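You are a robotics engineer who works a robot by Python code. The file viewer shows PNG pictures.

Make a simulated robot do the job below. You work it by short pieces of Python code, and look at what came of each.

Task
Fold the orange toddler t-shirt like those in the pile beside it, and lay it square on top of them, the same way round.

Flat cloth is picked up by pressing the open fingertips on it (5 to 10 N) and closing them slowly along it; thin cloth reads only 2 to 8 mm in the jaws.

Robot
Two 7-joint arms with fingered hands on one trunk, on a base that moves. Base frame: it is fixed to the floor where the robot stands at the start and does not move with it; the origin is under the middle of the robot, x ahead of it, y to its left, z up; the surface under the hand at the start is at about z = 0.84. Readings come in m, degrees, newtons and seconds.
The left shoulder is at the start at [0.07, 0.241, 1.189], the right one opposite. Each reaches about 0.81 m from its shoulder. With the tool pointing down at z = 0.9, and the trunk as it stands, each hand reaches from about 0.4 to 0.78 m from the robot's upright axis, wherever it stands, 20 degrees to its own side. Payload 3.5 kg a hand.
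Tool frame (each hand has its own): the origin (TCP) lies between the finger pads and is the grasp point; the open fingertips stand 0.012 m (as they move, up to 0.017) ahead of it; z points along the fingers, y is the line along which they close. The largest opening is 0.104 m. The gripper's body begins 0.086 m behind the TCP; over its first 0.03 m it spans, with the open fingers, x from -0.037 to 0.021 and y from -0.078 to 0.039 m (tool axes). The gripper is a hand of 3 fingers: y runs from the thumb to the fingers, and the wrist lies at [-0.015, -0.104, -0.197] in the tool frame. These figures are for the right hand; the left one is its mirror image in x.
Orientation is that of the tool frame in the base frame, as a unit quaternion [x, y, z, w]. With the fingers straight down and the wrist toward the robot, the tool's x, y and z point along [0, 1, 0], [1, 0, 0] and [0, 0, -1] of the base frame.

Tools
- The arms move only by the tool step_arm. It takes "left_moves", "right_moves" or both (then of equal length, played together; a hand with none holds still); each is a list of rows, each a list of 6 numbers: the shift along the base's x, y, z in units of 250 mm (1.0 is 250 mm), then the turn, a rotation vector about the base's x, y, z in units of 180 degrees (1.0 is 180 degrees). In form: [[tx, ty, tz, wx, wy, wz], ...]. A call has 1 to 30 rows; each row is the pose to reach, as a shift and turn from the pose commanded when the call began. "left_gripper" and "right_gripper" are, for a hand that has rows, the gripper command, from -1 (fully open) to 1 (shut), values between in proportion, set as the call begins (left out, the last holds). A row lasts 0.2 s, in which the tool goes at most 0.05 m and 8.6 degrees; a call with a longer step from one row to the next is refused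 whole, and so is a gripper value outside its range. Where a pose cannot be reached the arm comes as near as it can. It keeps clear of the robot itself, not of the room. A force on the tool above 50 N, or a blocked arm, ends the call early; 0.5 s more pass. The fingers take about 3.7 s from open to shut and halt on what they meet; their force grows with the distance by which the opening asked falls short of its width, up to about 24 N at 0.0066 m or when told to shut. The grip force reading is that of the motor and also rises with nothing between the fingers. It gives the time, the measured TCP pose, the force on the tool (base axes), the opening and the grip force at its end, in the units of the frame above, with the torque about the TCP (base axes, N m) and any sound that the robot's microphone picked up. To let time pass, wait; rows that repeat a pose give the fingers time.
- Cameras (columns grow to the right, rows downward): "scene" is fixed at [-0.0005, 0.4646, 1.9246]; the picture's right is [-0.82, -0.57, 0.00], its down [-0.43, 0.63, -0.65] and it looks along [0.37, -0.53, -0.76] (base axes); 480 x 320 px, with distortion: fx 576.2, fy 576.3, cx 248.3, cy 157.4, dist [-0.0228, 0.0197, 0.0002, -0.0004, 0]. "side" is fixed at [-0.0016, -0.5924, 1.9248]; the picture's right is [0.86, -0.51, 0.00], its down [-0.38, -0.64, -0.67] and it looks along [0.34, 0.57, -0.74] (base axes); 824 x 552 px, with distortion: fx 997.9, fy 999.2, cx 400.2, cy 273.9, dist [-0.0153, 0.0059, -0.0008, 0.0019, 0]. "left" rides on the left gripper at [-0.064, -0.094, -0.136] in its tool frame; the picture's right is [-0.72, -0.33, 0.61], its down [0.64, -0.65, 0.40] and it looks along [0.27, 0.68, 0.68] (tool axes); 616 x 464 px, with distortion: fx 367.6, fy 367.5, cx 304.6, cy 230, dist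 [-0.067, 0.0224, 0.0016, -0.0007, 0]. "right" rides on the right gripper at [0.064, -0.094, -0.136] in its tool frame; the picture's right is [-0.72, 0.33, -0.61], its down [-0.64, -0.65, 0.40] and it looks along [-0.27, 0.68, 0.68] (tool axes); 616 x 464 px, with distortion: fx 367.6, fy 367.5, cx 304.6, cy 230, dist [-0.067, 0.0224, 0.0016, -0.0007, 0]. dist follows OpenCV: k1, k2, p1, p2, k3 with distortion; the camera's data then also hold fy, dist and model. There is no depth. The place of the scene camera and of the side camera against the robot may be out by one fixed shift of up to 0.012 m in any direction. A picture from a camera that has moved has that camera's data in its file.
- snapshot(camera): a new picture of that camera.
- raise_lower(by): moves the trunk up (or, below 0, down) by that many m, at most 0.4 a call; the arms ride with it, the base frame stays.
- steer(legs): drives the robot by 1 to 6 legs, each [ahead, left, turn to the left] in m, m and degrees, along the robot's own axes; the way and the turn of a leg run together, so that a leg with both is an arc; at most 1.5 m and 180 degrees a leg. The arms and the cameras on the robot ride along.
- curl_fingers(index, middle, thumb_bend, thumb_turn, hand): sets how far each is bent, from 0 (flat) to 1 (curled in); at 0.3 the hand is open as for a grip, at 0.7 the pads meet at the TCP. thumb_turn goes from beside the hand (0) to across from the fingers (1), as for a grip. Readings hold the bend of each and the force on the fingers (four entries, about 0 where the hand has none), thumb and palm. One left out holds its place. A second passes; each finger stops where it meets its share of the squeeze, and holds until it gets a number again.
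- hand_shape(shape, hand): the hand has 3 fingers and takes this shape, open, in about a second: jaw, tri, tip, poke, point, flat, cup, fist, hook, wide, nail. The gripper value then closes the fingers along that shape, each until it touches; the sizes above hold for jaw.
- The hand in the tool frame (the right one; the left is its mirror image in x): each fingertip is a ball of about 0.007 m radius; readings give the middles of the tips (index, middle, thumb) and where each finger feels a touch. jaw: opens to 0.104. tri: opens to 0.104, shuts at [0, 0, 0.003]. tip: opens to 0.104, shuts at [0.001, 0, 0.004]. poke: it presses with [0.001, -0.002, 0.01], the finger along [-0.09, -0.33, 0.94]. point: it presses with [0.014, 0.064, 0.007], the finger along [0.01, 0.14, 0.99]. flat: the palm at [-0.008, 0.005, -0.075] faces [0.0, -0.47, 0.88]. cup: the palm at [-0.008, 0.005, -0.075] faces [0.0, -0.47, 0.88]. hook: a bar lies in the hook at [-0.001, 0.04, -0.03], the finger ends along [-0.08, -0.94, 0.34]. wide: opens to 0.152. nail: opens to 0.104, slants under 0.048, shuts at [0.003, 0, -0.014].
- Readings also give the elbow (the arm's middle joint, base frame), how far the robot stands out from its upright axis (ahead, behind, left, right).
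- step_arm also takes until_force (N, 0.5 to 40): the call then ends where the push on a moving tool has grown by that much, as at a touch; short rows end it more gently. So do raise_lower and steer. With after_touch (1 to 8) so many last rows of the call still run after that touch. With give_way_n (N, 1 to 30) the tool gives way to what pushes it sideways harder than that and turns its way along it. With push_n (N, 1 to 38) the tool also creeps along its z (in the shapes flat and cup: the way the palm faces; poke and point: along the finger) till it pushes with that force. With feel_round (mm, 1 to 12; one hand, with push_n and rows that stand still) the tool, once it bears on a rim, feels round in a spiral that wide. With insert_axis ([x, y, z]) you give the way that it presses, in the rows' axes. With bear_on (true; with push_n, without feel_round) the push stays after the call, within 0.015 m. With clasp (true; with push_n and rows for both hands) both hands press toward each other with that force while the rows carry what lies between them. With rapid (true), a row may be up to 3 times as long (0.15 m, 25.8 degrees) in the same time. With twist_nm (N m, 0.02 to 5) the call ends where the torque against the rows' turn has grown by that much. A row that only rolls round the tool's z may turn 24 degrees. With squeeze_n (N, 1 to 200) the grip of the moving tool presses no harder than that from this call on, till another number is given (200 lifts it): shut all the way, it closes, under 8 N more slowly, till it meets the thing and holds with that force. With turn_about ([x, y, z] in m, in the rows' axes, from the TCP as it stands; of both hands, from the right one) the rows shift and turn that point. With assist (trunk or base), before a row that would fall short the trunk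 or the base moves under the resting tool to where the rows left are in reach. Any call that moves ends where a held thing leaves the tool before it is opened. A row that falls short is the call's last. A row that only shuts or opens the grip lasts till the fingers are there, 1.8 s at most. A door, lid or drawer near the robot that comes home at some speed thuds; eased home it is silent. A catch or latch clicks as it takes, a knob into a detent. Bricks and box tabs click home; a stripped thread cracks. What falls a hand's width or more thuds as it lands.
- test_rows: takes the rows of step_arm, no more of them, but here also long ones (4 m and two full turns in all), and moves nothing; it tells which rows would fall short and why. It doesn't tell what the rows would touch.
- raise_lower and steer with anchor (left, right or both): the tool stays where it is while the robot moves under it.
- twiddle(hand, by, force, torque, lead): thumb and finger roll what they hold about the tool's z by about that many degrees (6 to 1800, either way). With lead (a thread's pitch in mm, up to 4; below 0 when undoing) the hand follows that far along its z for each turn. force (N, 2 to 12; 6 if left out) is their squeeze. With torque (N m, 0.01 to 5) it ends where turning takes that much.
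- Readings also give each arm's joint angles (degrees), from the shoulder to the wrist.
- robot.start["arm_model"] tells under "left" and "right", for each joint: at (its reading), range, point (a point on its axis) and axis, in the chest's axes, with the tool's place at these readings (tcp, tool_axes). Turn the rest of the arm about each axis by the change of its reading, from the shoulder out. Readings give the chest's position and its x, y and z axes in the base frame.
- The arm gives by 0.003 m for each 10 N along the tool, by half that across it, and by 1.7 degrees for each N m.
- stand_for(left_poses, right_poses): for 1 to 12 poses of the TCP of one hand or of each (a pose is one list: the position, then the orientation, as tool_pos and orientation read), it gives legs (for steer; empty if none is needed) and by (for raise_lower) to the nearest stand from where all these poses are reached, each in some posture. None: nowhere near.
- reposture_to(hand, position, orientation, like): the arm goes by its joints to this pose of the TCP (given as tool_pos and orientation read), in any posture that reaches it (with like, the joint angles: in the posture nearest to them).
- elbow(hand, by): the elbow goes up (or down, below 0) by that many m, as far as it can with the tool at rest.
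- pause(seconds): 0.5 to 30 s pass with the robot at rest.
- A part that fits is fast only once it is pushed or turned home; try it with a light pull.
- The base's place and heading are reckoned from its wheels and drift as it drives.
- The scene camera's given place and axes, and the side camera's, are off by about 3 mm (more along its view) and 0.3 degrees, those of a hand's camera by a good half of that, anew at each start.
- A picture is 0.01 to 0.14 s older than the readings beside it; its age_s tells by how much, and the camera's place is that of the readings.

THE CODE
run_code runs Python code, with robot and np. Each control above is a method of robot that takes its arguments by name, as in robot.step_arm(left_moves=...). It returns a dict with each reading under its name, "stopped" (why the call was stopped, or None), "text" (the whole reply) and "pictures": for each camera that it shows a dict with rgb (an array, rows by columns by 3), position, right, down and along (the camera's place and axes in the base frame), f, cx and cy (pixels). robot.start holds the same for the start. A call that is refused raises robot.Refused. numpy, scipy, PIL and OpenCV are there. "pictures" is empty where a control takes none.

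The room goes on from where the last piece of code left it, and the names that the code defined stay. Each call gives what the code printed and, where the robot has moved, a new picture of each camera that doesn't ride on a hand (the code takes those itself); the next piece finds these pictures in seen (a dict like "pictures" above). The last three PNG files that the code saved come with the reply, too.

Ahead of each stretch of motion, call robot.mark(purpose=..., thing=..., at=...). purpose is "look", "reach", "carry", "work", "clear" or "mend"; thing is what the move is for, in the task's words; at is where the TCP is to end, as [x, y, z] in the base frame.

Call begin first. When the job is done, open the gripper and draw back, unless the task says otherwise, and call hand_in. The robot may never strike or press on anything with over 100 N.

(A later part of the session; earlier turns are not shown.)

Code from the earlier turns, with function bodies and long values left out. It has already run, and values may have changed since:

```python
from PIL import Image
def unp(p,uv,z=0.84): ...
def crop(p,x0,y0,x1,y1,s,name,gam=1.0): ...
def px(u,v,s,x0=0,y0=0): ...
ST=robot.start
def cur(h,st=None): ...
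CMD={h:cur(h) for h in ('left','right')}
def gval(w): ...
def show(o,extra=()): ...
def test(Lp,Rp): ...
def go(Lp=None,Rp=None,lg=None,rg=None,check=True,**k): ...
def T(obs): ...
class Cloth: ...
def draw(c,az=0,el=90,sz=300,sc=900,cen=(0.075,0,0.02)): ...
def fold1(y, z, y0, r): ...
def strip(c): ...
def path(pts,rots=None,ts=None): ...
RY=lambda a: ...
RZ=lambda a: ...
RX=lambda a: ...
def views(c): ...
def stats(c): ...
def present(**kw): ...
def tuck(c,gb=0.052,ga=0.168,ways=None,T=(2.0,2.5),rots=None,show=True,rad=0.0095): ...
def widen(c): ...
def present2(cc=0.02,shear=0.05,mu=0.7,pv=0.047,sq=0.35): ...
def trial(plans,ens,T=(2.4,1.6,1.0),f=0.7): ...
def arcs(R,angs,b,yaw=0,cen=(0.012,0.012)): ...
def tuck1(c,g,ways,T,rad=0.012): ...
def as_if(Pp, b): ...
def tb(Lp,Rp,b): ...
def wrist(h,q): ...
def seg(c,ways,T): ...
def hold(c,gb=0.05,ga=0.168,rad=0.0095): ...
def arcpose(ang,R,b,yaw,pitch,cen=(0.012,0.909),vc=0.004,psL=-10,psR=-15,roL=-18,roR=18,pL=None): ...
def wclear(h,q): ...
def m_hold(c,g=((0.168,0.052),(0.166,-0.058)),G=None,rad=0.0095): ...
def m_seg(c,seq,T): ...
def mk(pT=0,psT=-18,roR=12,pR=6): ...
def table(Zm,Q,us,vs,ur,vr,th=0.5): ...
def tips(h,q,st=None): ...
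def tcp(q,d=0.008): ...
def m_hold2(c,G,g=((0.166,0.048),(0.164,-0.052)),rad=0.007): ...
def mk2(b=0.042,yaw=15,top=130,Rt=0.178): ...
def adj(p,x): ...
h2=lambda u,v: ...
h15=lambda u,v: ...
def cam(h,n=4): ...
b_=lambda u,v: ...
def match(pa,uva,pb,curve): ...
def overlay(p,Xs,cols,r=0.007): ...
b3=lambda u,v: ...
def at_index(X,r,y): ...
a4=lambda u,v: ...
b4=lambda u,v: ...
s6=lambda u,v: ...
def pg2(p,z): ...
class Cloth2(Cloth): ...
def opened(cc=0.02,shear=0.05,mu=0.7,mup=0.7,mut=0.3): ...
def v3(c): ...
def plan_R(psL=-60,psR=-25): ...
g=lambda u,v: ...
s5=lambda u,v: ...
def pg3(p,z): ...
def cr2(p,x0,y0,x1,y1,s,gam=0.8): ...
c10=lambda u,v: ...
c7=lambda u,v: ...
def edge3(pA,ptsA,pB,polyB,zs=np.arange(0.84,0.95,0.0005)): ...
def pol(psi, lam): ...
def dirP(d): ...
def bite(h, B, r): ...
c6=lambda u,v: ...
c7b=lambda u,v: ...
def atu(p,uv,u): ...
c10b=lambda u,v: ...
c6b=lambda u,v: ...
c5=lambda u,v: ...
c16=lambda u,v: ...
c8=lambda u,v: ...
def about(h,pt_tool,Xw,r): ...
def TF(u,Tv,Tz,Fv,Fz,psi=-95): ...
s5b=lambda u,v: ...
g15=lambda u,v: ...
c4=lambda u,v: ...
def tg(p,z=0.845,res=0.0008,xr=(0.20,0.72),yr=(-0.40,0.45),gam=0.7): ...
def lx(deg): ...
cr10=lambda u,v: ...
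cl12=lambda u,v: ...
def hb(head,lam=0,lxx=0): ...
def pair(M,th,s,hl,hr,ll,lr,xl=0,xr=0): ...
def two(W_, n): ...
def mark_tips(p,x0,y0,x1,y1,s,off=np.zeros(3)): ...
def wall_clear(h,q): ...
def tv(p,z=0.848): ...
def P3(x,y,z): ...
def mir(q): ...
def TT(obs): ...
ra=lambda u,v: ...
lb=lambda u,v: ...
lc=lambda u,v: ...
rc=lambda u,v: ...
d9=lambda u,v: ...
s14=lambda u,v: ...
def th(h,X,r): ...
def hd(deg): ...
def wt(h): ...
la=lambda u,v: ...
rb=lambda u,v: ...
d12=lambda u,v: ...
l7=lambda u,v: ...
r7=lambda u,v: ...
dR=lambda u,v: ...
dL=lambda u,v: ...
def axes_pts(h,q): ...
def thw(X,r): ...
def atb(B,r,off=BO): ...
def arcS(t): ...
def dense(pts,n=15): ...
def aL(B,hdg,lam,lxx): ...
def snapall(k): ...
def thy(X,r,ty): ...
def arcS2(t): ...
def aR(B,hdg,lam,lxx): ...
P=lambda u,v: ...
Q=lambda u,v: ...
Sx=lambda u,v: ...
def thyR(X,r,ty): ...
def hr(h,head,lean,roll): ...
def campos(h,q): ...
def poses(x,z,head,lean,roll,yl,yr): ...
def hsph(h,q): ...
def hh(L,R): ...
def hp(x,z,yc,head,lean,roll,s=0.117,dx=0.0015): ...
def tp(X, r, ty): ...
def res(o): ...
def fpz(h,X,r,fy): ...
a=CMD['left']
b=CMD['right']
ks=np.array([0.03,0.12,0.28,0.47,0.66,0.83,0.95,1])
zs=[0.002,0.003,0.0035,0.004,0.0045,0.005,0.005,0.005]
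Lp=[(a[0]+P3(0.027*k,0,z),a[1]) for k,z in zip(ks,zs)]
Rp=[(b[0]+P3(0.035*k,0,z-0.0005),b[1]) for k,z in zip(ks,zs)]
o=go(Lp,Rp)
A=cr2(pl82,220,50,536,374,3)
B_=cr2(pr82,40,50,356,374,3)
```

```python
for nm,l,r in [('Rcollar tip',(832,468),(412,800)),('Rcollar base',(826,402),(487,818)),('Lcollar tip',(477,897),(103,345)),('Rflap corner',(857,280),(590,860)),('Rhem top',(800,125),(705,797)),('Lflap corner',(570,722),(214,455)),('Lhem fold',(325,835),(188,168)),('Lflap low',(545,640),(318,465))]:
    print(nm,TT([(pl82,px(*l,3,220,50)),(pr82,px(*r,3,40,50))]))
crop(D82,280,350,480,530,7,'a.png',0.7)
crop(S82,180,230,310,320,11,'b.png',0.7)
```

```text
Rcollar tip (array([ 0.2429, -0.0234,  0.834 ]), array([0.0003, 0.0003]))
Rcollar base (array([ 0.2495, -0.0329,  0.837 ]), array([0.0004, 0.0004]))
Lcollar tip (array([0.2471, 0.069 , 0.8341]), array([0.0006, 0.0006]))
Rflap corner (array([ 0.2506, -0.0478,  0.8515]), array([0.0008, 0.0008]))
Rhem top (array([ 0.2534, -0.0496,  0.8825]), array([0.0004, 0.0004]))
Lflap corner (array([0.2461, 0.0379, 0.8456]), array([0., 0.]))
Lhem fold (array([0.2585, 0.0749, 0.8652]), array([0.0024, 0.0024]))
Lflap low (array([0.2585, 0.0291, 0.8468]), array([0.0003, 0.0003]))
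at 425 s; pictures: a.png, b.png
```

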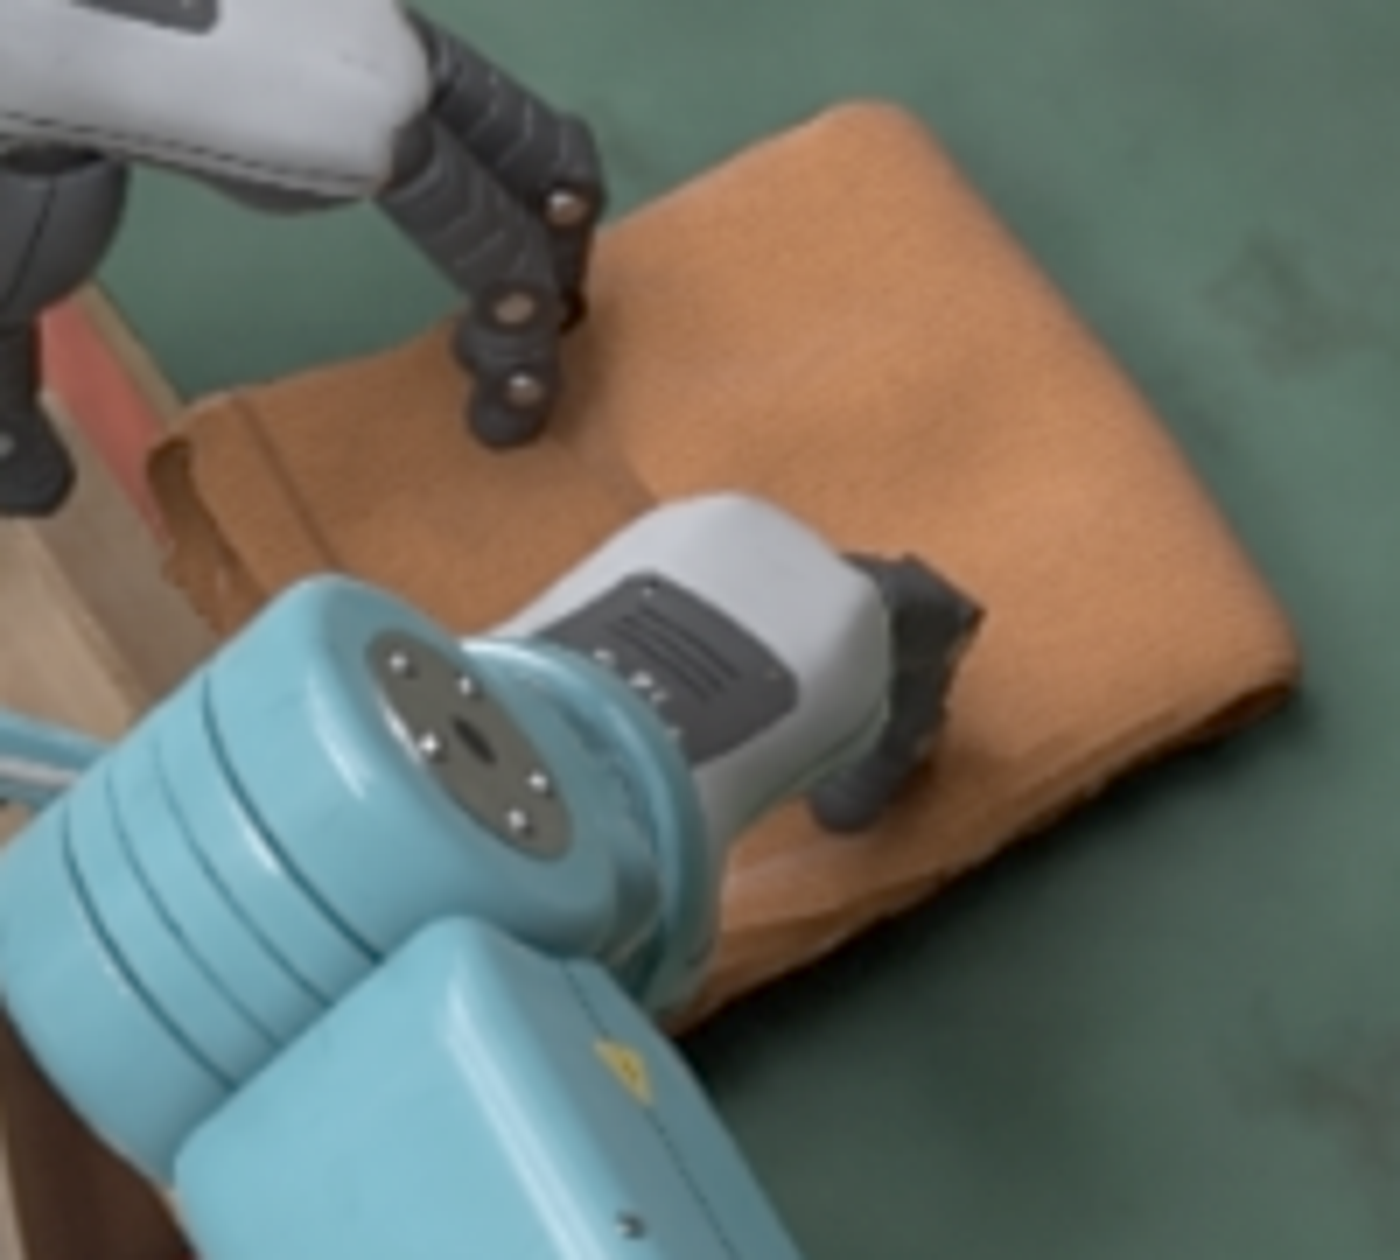

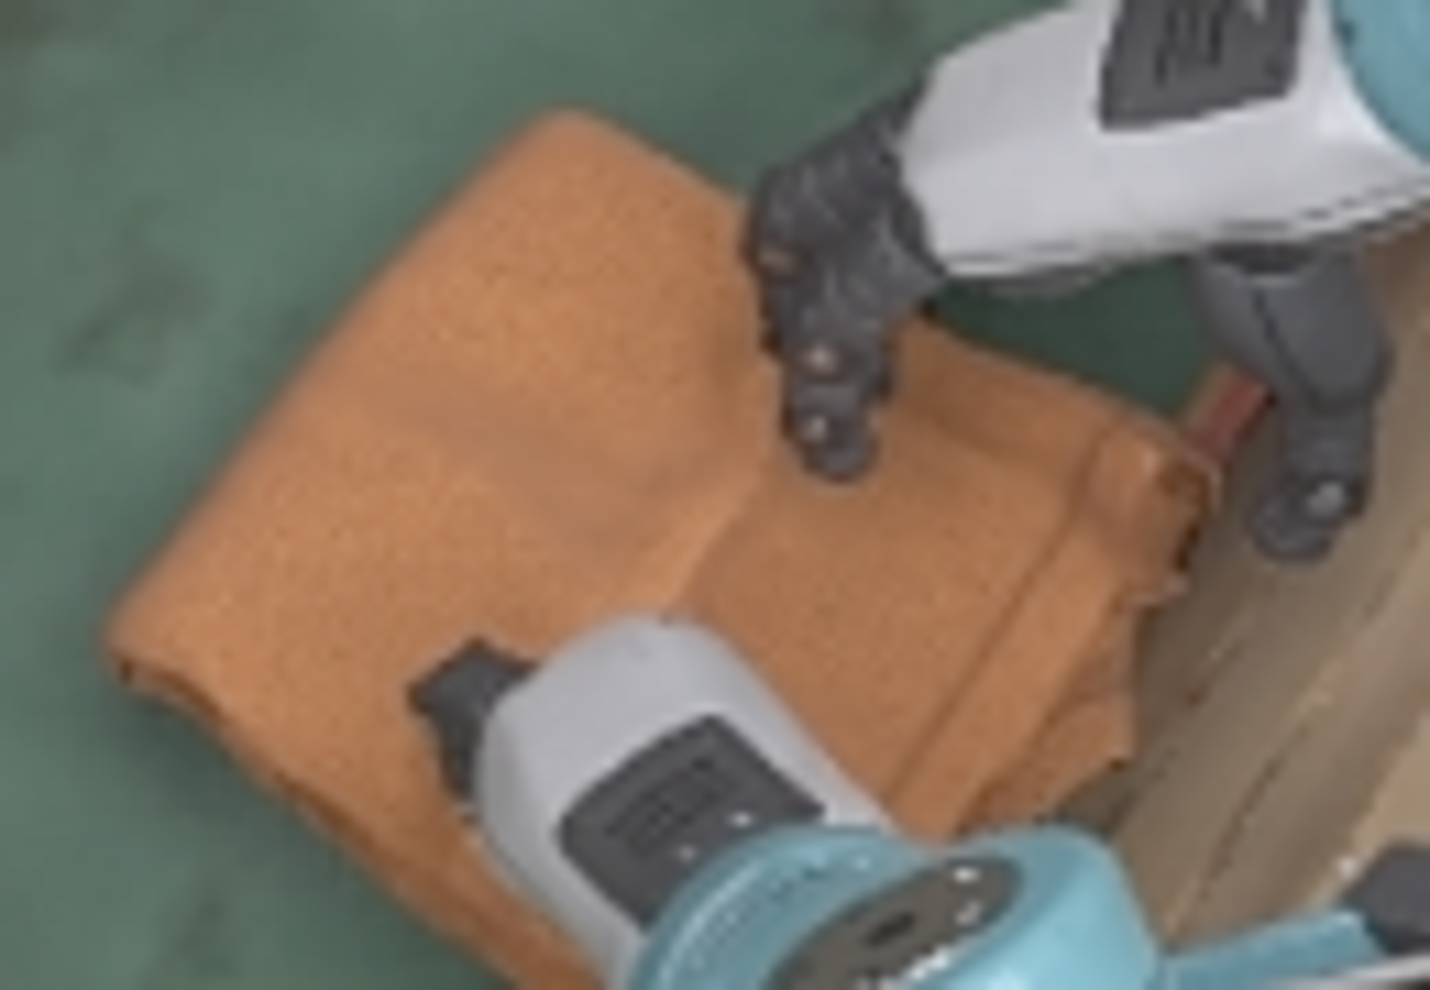

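```python
print('table edge by hand cams',unp(pl82,px(945,62,3,220,50),0.841),unp(pl82,px(312,915,3,220,50),0.841),unp(pr82,px(105,160,3,40,50),0.841))
CMD['left']=cur('left'); CMD['right']=cur('right')
leans=[2,8,16,24,32,40,47,53,57,58,58]
TLs=[(0.230,0.084,0.867),(0.227,0.083,0.868),(0.224,0.081,0.866),(0.222,0.078,0.860),(0.222,0.075,0.850),(0.223,0.072,0.839),(0.226,0.069,0.829),(0.231,0.066,0.822),(0.239,0.064,0.819),(0.248,0.063,0.819),(0.255,0.063,0.820)]
TRs=[(0.236,-0.068,0.867),(0.231,-0.066,0.868),(0.226,-0.062,0.866),(0.223,-0.056,0.860),(0.222,-0.049,0.850),(0.222,-0.042,0.839),(0.225,-0.035,0.829),(0.230,-0.029,0.822),(0.239,-0.025,0.819),(0.249,-0.024,0.819),(0.257,-0.024,0.820)]
Lp=[];Rp=[]
for i,ln in enumerate(leans):
    ty=-0.0425-0.005*min(1,(i+1)/2); rl=6*(1-min(1,i/7))
    Lp.append(tp(TLs[i],hr('left',21,ln,rl),ty)); Rp.append(tp(TRs[i],hr('right',21,ln,rl),ty))
print(np.round([hh(l,r) for l,r in zip(Lp,Rp)],3))
print(np.round([l[0]+l[1].apply([0,0.0475,0.004]) for l in Lp],3).tolist())
print(np.round([l[0]+l[1].apply([0,0.0475,0.004]) for l in Rp],3).tolist())
print(res(test(Lp,Rp)))
```

```text
table edge by hand cams [[ 0.2687 -0.1051  0.841 ]] [[0.2645 0.0894 0.841 ]] [[0.2651 0.1008 0.841 ]]
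[0.053 0.053 0.054 0.052 0.047 0.042 0.035 0.029 0.025 0.023 0.023]
[[0.316, 0.051, 0.873], [0.315, 0.05, 0.883], [0.31, 0.05, 0.894], [0.303, 0.049, 0.9], [0.298, 0.048, 0.901], [0.292, 0.048, 0.9], [0.287, 0.047, 0.898], [0.285, 0.045, 0.897], [0.288, 0.045, 0.898], [0.296, 0.045, 0.899], [0.303, 0.045, 0.9]]
[[0.322, -0.035, 0.873], [0.319, -0.033, 0.883], [0.312, -0.031, 0.894], [0.304, -0.027, 0.9], [0.298, -0.022, 0.901], [0.291, -0.018, 0.9], [0.286, -0.013, 0.898], [0.284, -0.008, 0.897], [0.288, -0.006, 0.898], [0.297, -0.006, 0.899], [0.305, -0.006, 0.9]]
['ok', 'ok']
at 428 s; pictures: scene, side
```

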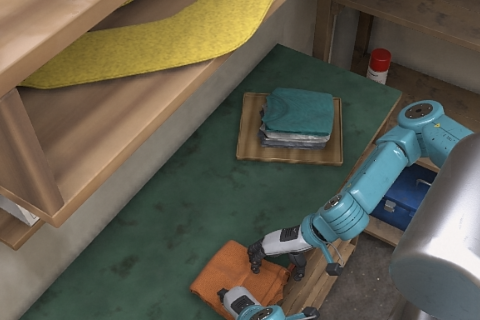

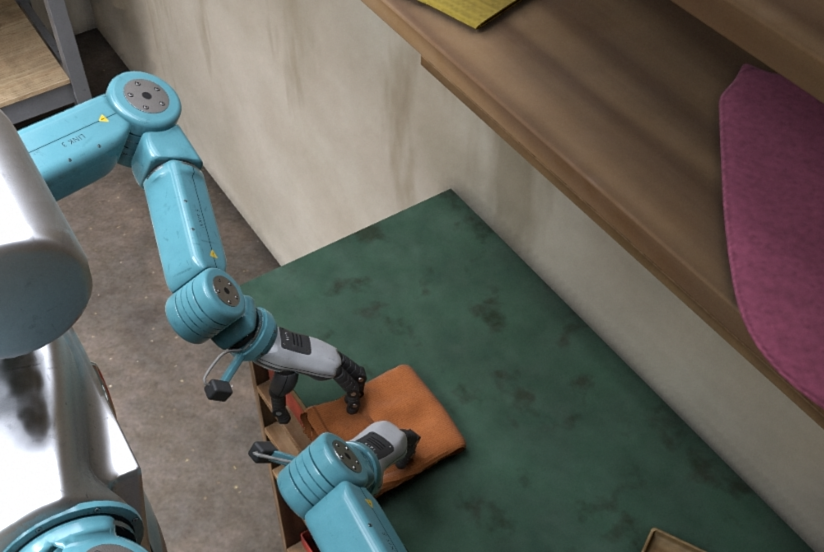

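```python
robot.mark(purpose='reach',thing="folded orange t-shirt's open end (all layers)",at=[0.29,0.062,0.865])
Lp[-1]=tp((0.254,0.063,0.820),hr('left',21,58,0),-0.0475); Rp[-1]=tp((0.255,-0.024,0.820),hr('right',21,58,0),-0.0475)
o=go(Lp,Rp,gval(0.08),gval(0.08)); show(o)
print(np.round(wt('left'),4),np.round(wt('right'),4))
snapall(83)
```

```text
t 431.1 stopped None
left [0.2748, 0.0551, 0.8612] F [-0.2, 1.6, -0.5] open 0.0795 gf 0.1 ff [0.1, 0.0, 0.0, 0.1, 0.0, 0.0] tips [[-0.007, 0.0464, 0.0045], [0.0112, 0.0468, 0.0045], [-0.0001, -0.0483, 0.003]]
right [0.2766, -0.0151, 0.8613] F [0.5, -1.0, -0.3] open 0.0783 gf 0.1 ff [0.1, 0.0, 0.1, 0.0, 0.1, 0.0] tips [[0.0062, 0.047, 0.004], [-0.0109, 0.0466, 0.0037], [-0.0004, -0.0475, 0.0031]]
[[0.2989 0.0384 0.8981]
 [0.3056 0.0553 0.8984]
 [0.2532 0.0633 0.8187]] [[ 0.3008  0.0007  0.8991]
 [ 0.3065 -0.0155  0.8988]
 [ 0.2557 -0.0234  0.8194]]
at 431 s; pictures: scene, side, b.png, a.png
```

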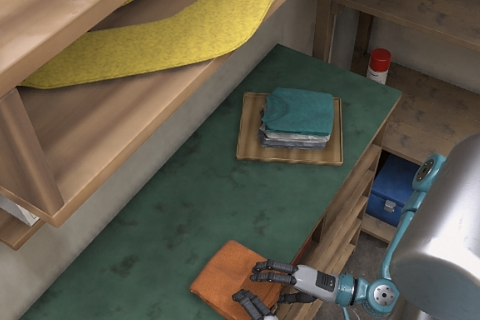

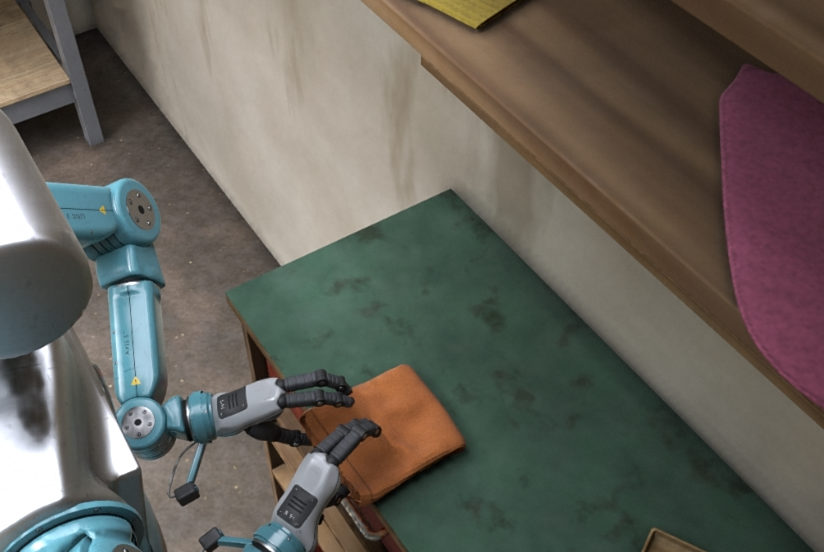

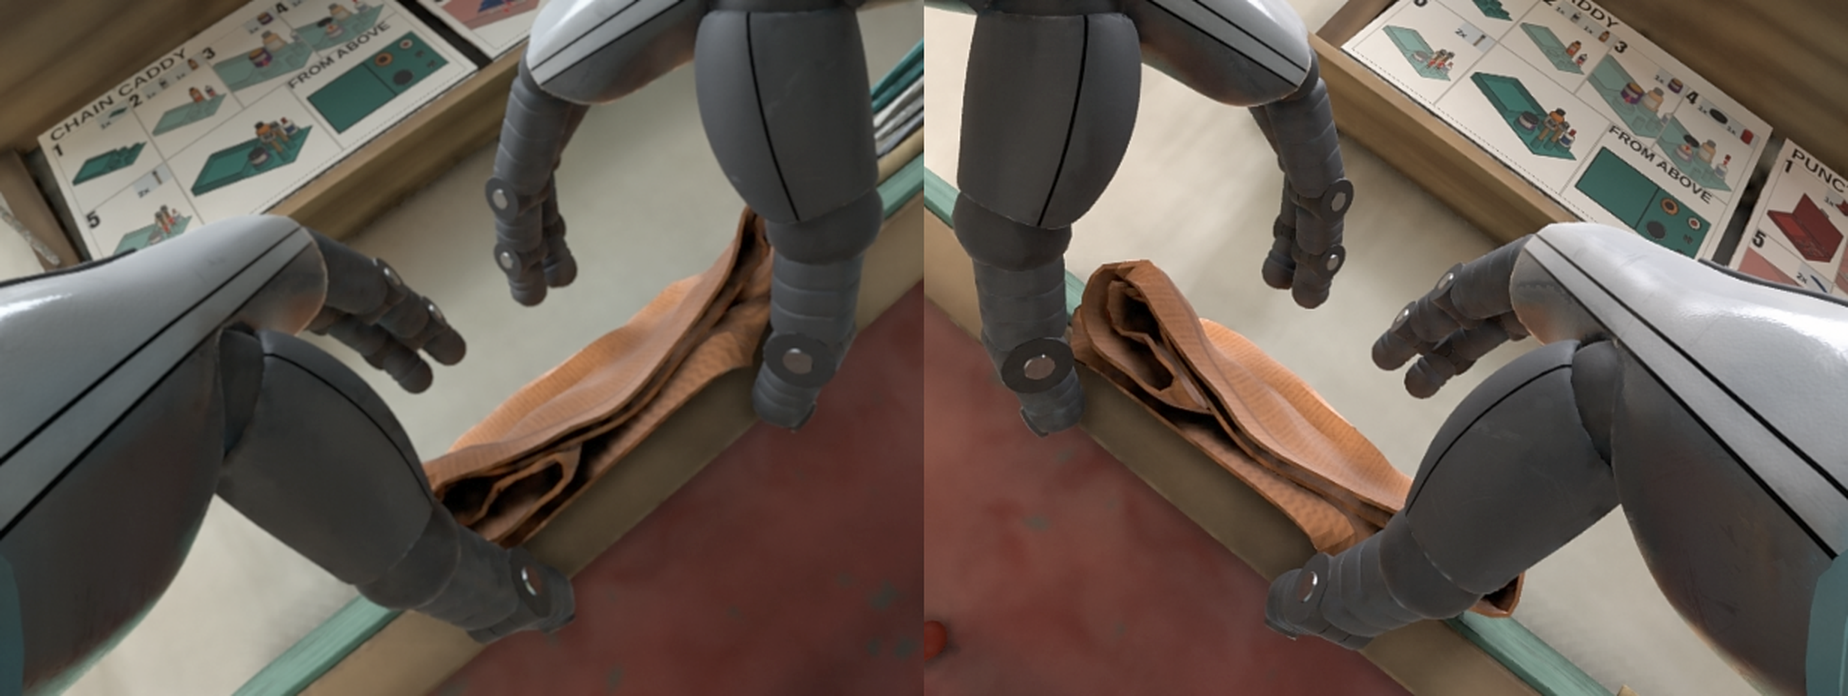

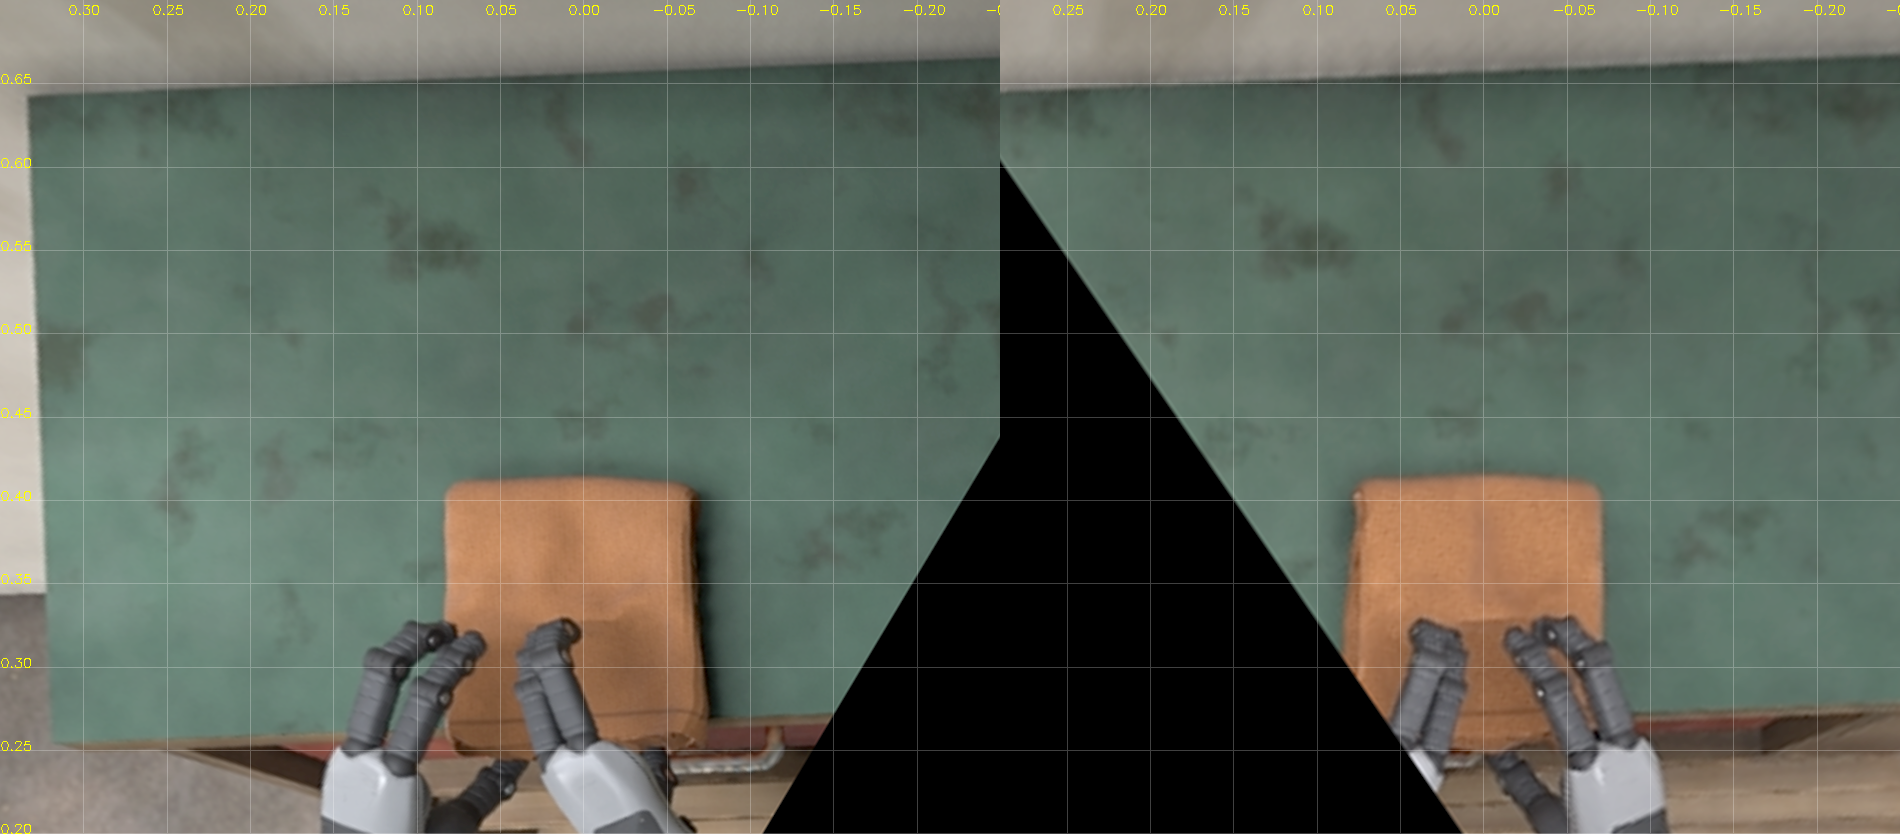

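```python
TLs=[(0.254,0.063,0.828),(0.254,0.063,0.838),(0.255,0.063,0.847),(0.259,0.063,0.852),(0.265,0.063,0.853),(0.272,0.063,0.853),(0.279,0.063,0.853),(0.285,0.063,0.853),(0.288,0.063,0.853)]
TRs=[(0.255,-0.024,0.828),(0.255,-0.024,0.838),(0.256,-0.025,0.847),(0.260,-0.027,0.852),(0.266,-0.031,0.853),(0.272,-0.035,0.853),(0.278,-0.039,0.853),(0.283,-0.042,0.853),(0.286,-0.043,0.853)]
Lp=[tp(X,hr('left',21,58,0),-0.0483) for X in TLs]; Rp=[tp(X,hr('right',21,58,0),-0.0475) for X in TRs]
o=go(Lp,Rp); show(o)
print(np.round(wt('left'),4),np.round(wt('right'),4))
snapall(84)
```

```text
t 433.3 stopped None
left [0.3095, 0.0547, 0.8957] F [-0.7, 1.8, -0.1] open 0.0795 gf 0.1 ff [0.0, 0.1, 0.0, 0.0, 0.0, 0.0] tips [[-0.007, 0.0464, 0.0045], [0.0112, 0.0468, 0.0045], [-0.0001, -0.0483, 0.003]]
right [0.3075, -0.0348, 0.8943] F [0.2, -1.4, -0.6] open 0.0783 gf 0.2 ff [0.1, 0.1, 0.0, 0.1, 0.1, 0.1] tips [[0.0062, 0.047, 0.004], [-0.0109, 0.0466, 0.0037], [-0.0004, -0.0475, 0.0031]]
[[0.3337 0.038  0.9326]
 [0.3404 0.0549 0.9329]
 [0.2878 0.0629 0.8532]] [[ 0.3318 -0.0189  0.932 ]
 [ 0.3375 -0.035   0.9318]
 [ 0.2865 -0.0432  0.8524]]
at 433 s; pictures: scene, side, b.png, a.png
```

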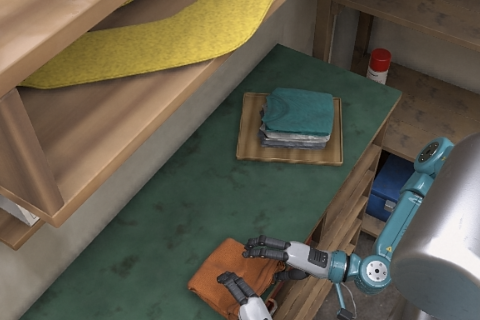

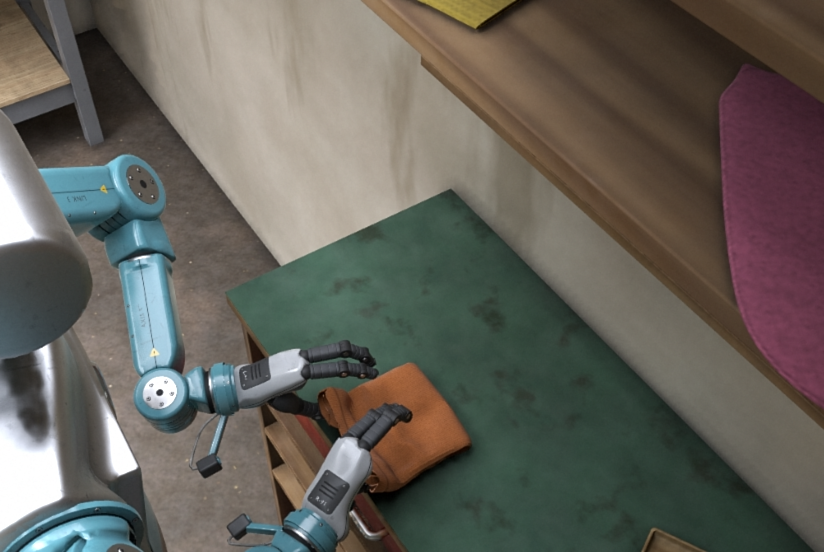

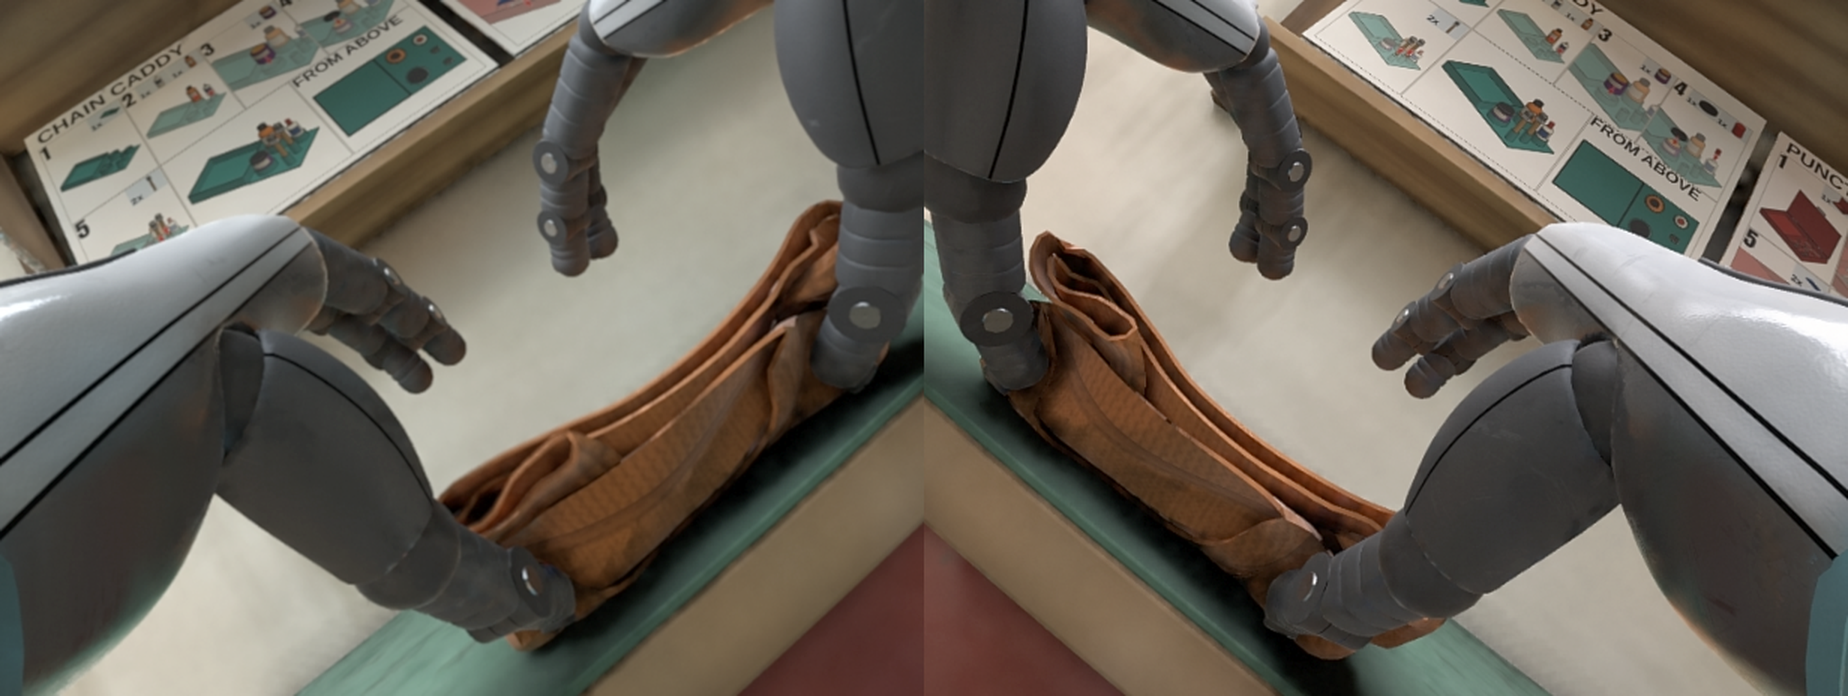

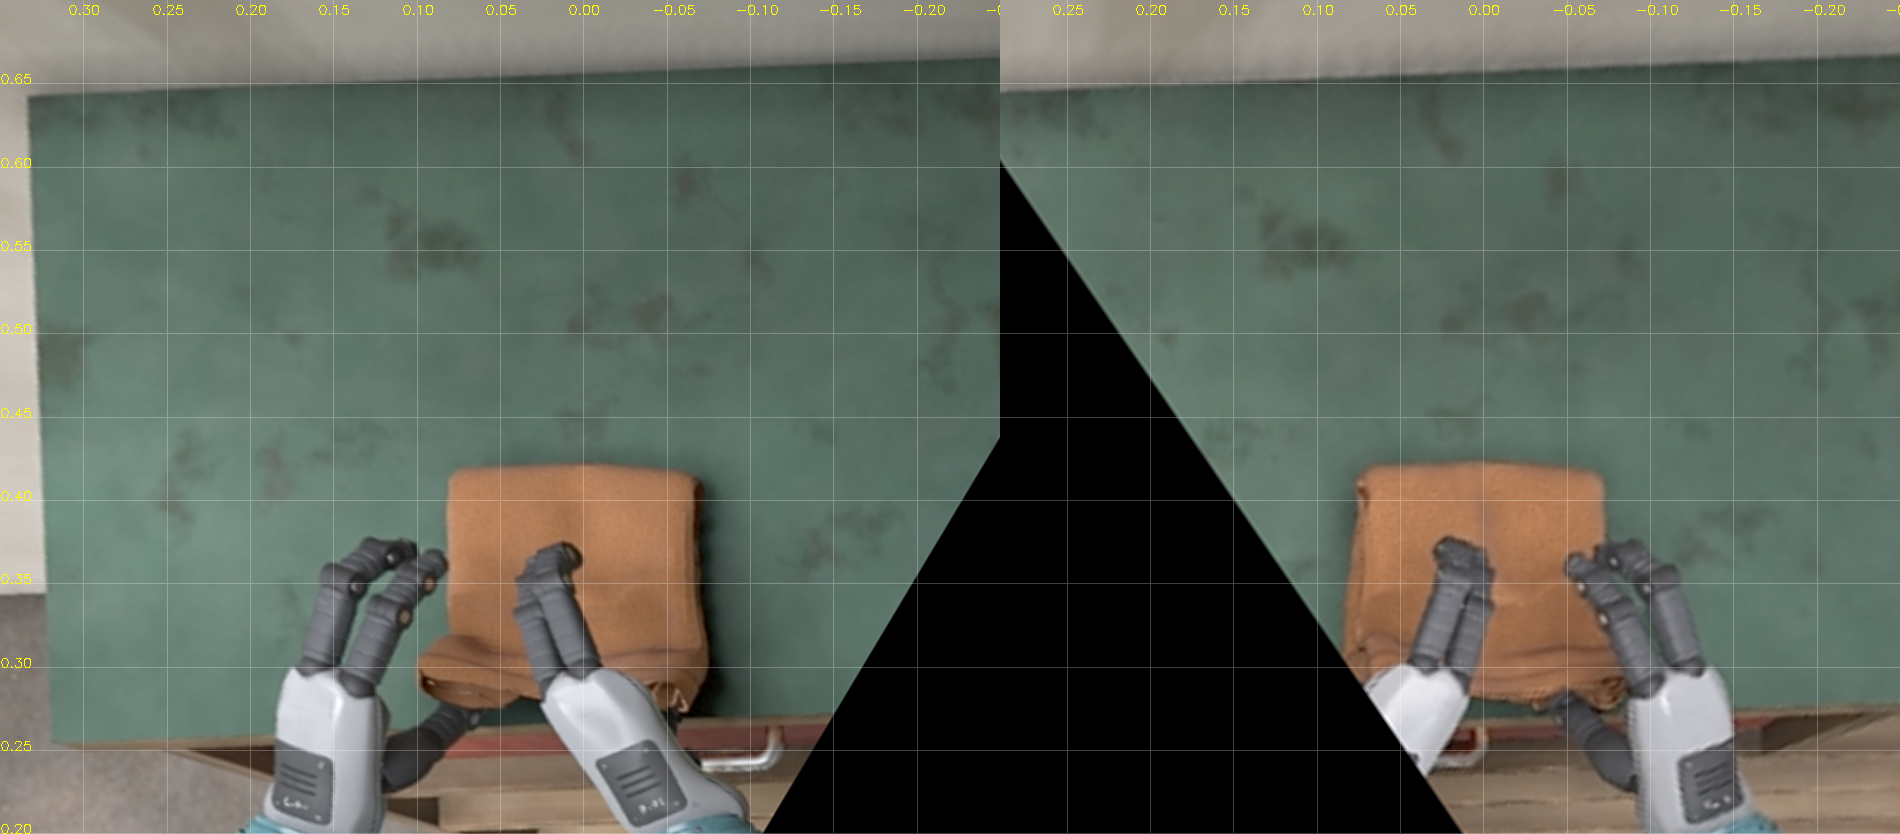

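```python
A=cr2(pl84,280,110,616,450,3,0.55); B_=cr2(pr84,0,110,336,450,3,0.55)
Image.fromarray(A).save('a.png'); Image.fromarray(B_).save('b.png')
crop(D84,290,350,480,510,7,'c.png',0.6)
```

```text
at 433 s; pictures: a.png, b.png, c.png
```

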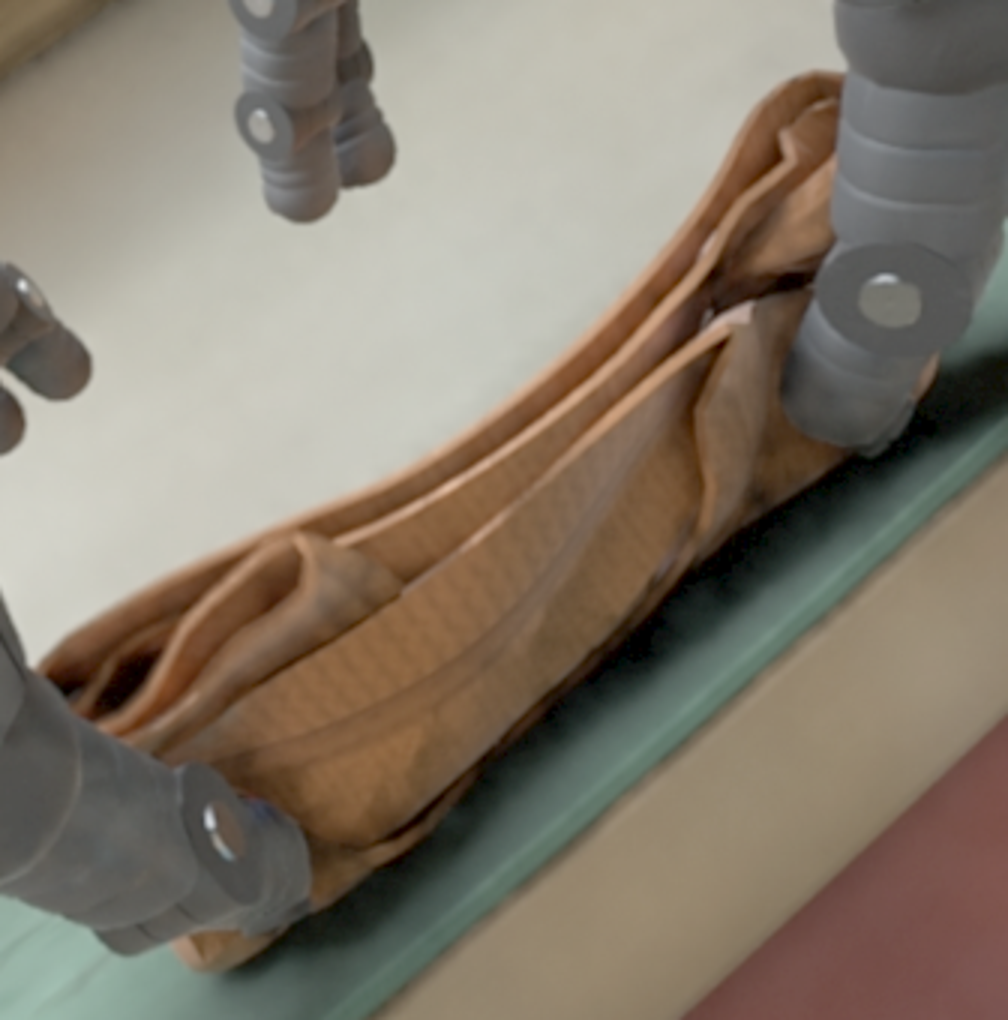

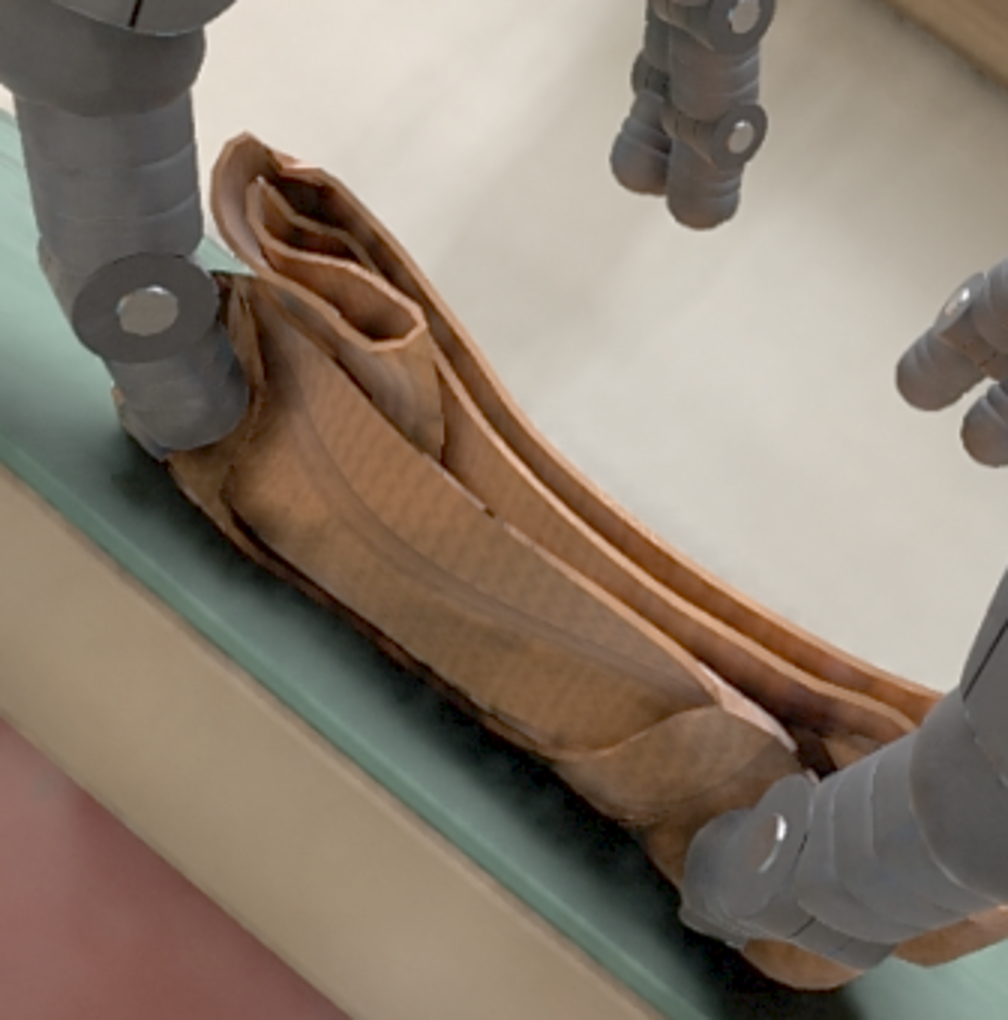

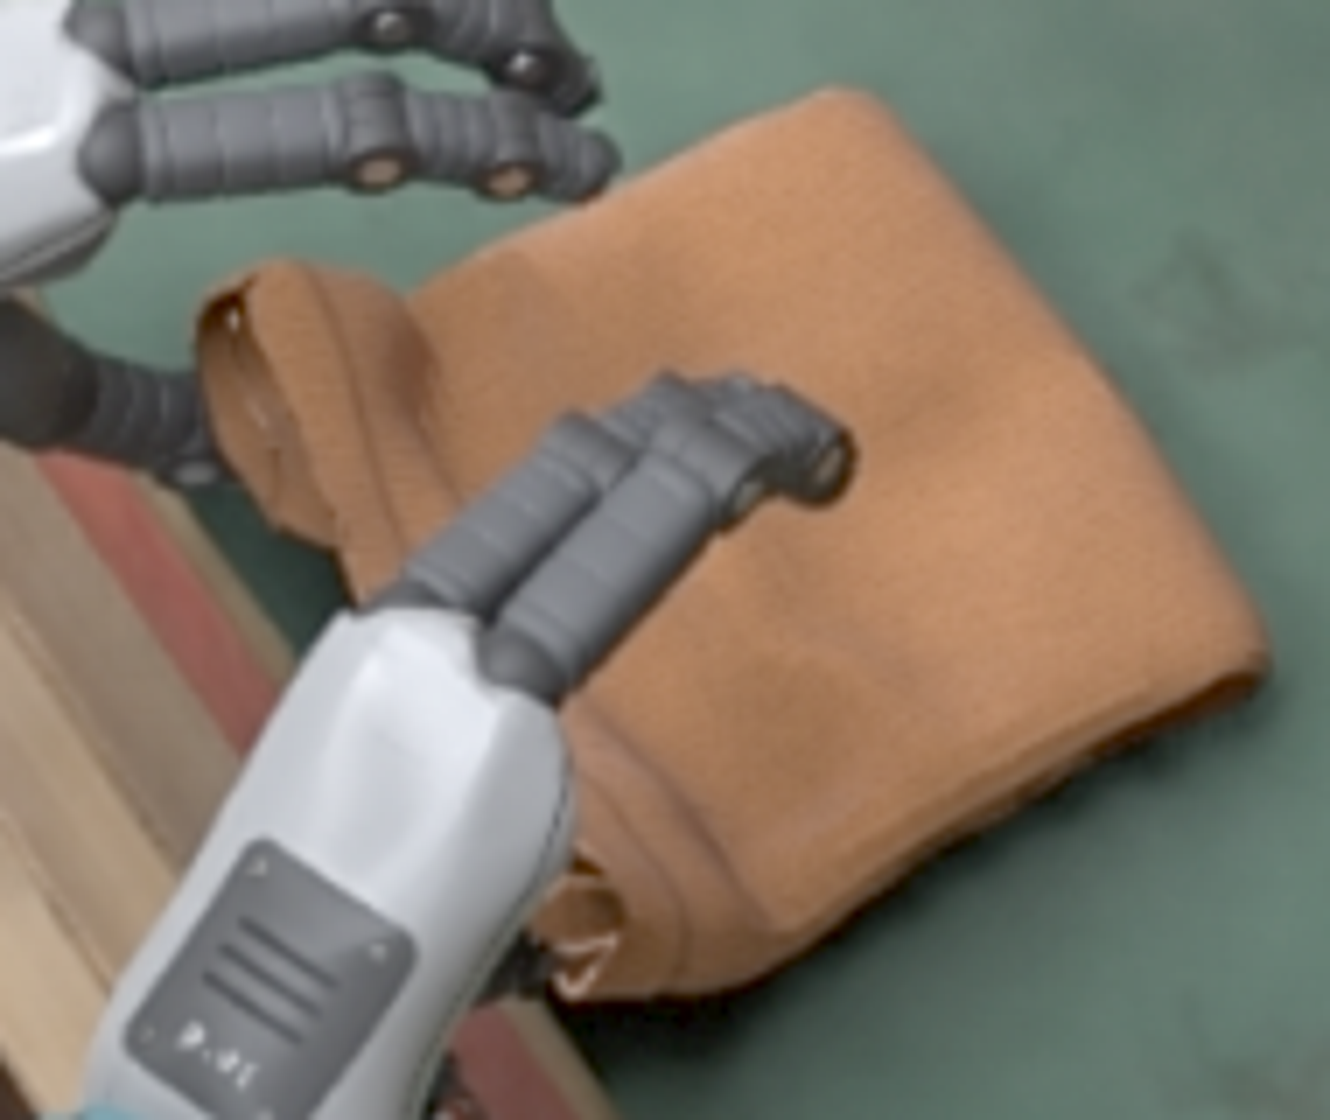

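```python
for nm,l,r in [('Rcollar tip',(752,310),(795,748)),('R band top',(730,328),(715,700)),('R frontV',(700,555),(630,822)),('Lflap corner',(300,538),(422,322)),('collar mid',(465,548),(495,520)),('Lflap low',(403,590),(443,462)),('R thumb joint',(888,300),(773,843))]:
    print(nm,TT([(pl84,px(*l,3,280,110)),(pr84,px(*r,3,0,110))]))
# rays through single-view features, cut at a few x
def ray_at(p,uv,xs):
    P0=np.array(p['position']); Q=unp(p,uv,0.5)[0] if True else None
    d=Q-P0; 
    if d[0]<0: d=-d
    return [np.round(P0+d*(x-P0[0])/d[0],3).tolist() for x in xs]
print('R shoulder edge near thumb',ray_at(pl84,px(812,285,3,280,110),[0.275,0.285,0.295]))
print('L collar tip',ray_at(pr84,px(220,275,3,0,110),[0.27,0.28,0.29]))
print('L hem fold',ray_at(pr84,px(245,135,3,0,110),[0.265,0.275,0.285]))
print('R hem fold',ray_at(pl84,px(820,72,3,280,110),[0.265,0.275,0.285]))
print('L shoulder corner',ray_at(pl84,px(205,965,3,280,110),[0.29,0.30]),ray_at(pr84,px(115,390,3,0,110),[0.29,0.30]))
print('R shoulder corner',ray_at(pr84,px(820,985,3,0,110),[0.28,0.29,0.30]),ray_at(pl84,px(935,360,3,280,110),[0.28,0.29,0.30]))
```

```text
Rcollar tip (array([ 0.2798, -0.0384,  0.8683]), array([0.0008, 0.0008]))
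R band top (array([ 0.2672, -0.0269,  0.8691]), array([0., 0.]))
R frontV (array([ 0.319 , -0.0256,  0.8387]), array([0.0009, 0.0009]))
Lflap corner (array([0.2676, 0.0328, 0.8825]), array([0.0003, 0.0003]))
collar mid (array([0.2844, 0.0134, 0.8672]), array([0.0002, 0.0002]))
Lflap low (array([0.2828, 0.024 , 0.8686]), array([0.0006, 0.0006]))
R thumb joint (array([ 0.2629, -0.0423,  0.8607]), array([0.0005, 0.0005]))
R shoulder edge near thumb [[0.275, -0.044, 0.866], [0.285, -0.051, 0.864], [0.295, -0.058, 0.863]]
L collar tip [[0.27, 0.06, 0.871], [0.28, 0.066, 0.87], [0.29, 0.073, 0.869]]
L hem fold [[0.265, 0.068, 0.887], [0.275, 0.075, 0.887], [0.285, 0.082, 0.888]]
R hem fold [[0.265, -0.06, 0.887], [0.275, -0.068, 0.887], [0.285, -0.077, 0.887]]
L shoulder corner [[0.29, 0.075, 0.845], [0.3, 0.077, 0.843]] [[0.29, 0.072, 0.847], [0.3, 0.079, 0.845]]
R shoulder corner [[0.28, -0.059, 0.848], [0.29, -0.06, 0.846], [0.3, -0.062, 0.843]] [[0.28, -0.053, 0.847], [0.29, -0.061, 0.844], [0.3, -0.068, 0.842]]
at 433 s; pictures: none, as the robot has not moved
```

```python
print(ST['clock'], np.round(wt('left')[2],4), np.round(wt('right')[2],4))
n=7; Lp=[];Rp=[]
for i in range(n):
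    k=(i+1)/n; ty=-0.048+0.019*k
    ln=58+12*k; z=0.853+0.013*k
    Lp.append(tp((0.288+0.002*k,0.063,z),hr('left',21-3*k,ln,0),ty)); Rp.append(tp((0.2865+0.002*k,-0.043,z),hr('right',21-3*k,ln,0),ty))
print(np.round([hh(l,r) for l,r in zip(Lp,Rp)],3))
o=go(Lp,Rp,gval(0.042),gval(0.042)); show(o)
print(np.round(wt('left'),4),np.round(wt('right'),4))
snapall(85)
A=cr2(pl85,280,110,596,450,3,0.55); B_=cr2(pr85,20,110,336,450,3,0.55)
Image.fromarray(np.hstack([A,B_])).save('b.png')
```

```text
433.3 [0.2878 0.0629 0.8532] [ 0.2865 -0.0432  0.8524]
[0.041 0.04  0.039 0.037 0.035 0.033 0.031]
t 435.2 stopped None
left [0.2962, 0.0602, 0.8944] F [0.7, 2.2, -0.8] open 0.0393 gf 0.0 ff [0.0, 0.0, 0.0, 0.0, 0.1, 0.1] tips [[-0.0063, 0.0281, 0.0032], [0.01, 0.0282, 0.0035], [0.0009, -0.0272, 0.0026]]
right [0.2949, -0.04, 0.8944] F [1.0, -1.7, -0.7] open 0.0423 gf 0.1 ff [0.0, 0.0, 0.0, 0.0, 0.0, 0.1] tips [[0.0056, 0.0271, 0.0037], [-0.0108, 0.0279, 0.0038], [-0.0004, -0.0289, 0.0031]]
[[0.3063 0.0503 0.9197]
 [0.3117 0.0657 0.9197]
 [0.2899 0.0631 0.868 ]] [[ 0.3053 -0.0308  0.9186]
 [ 0.3108 -0.0462  0.9193]
 [ 0.2883 -0.0425  0.8662]]
at 435 s; pictures: scene, side, a.png, b.png
```

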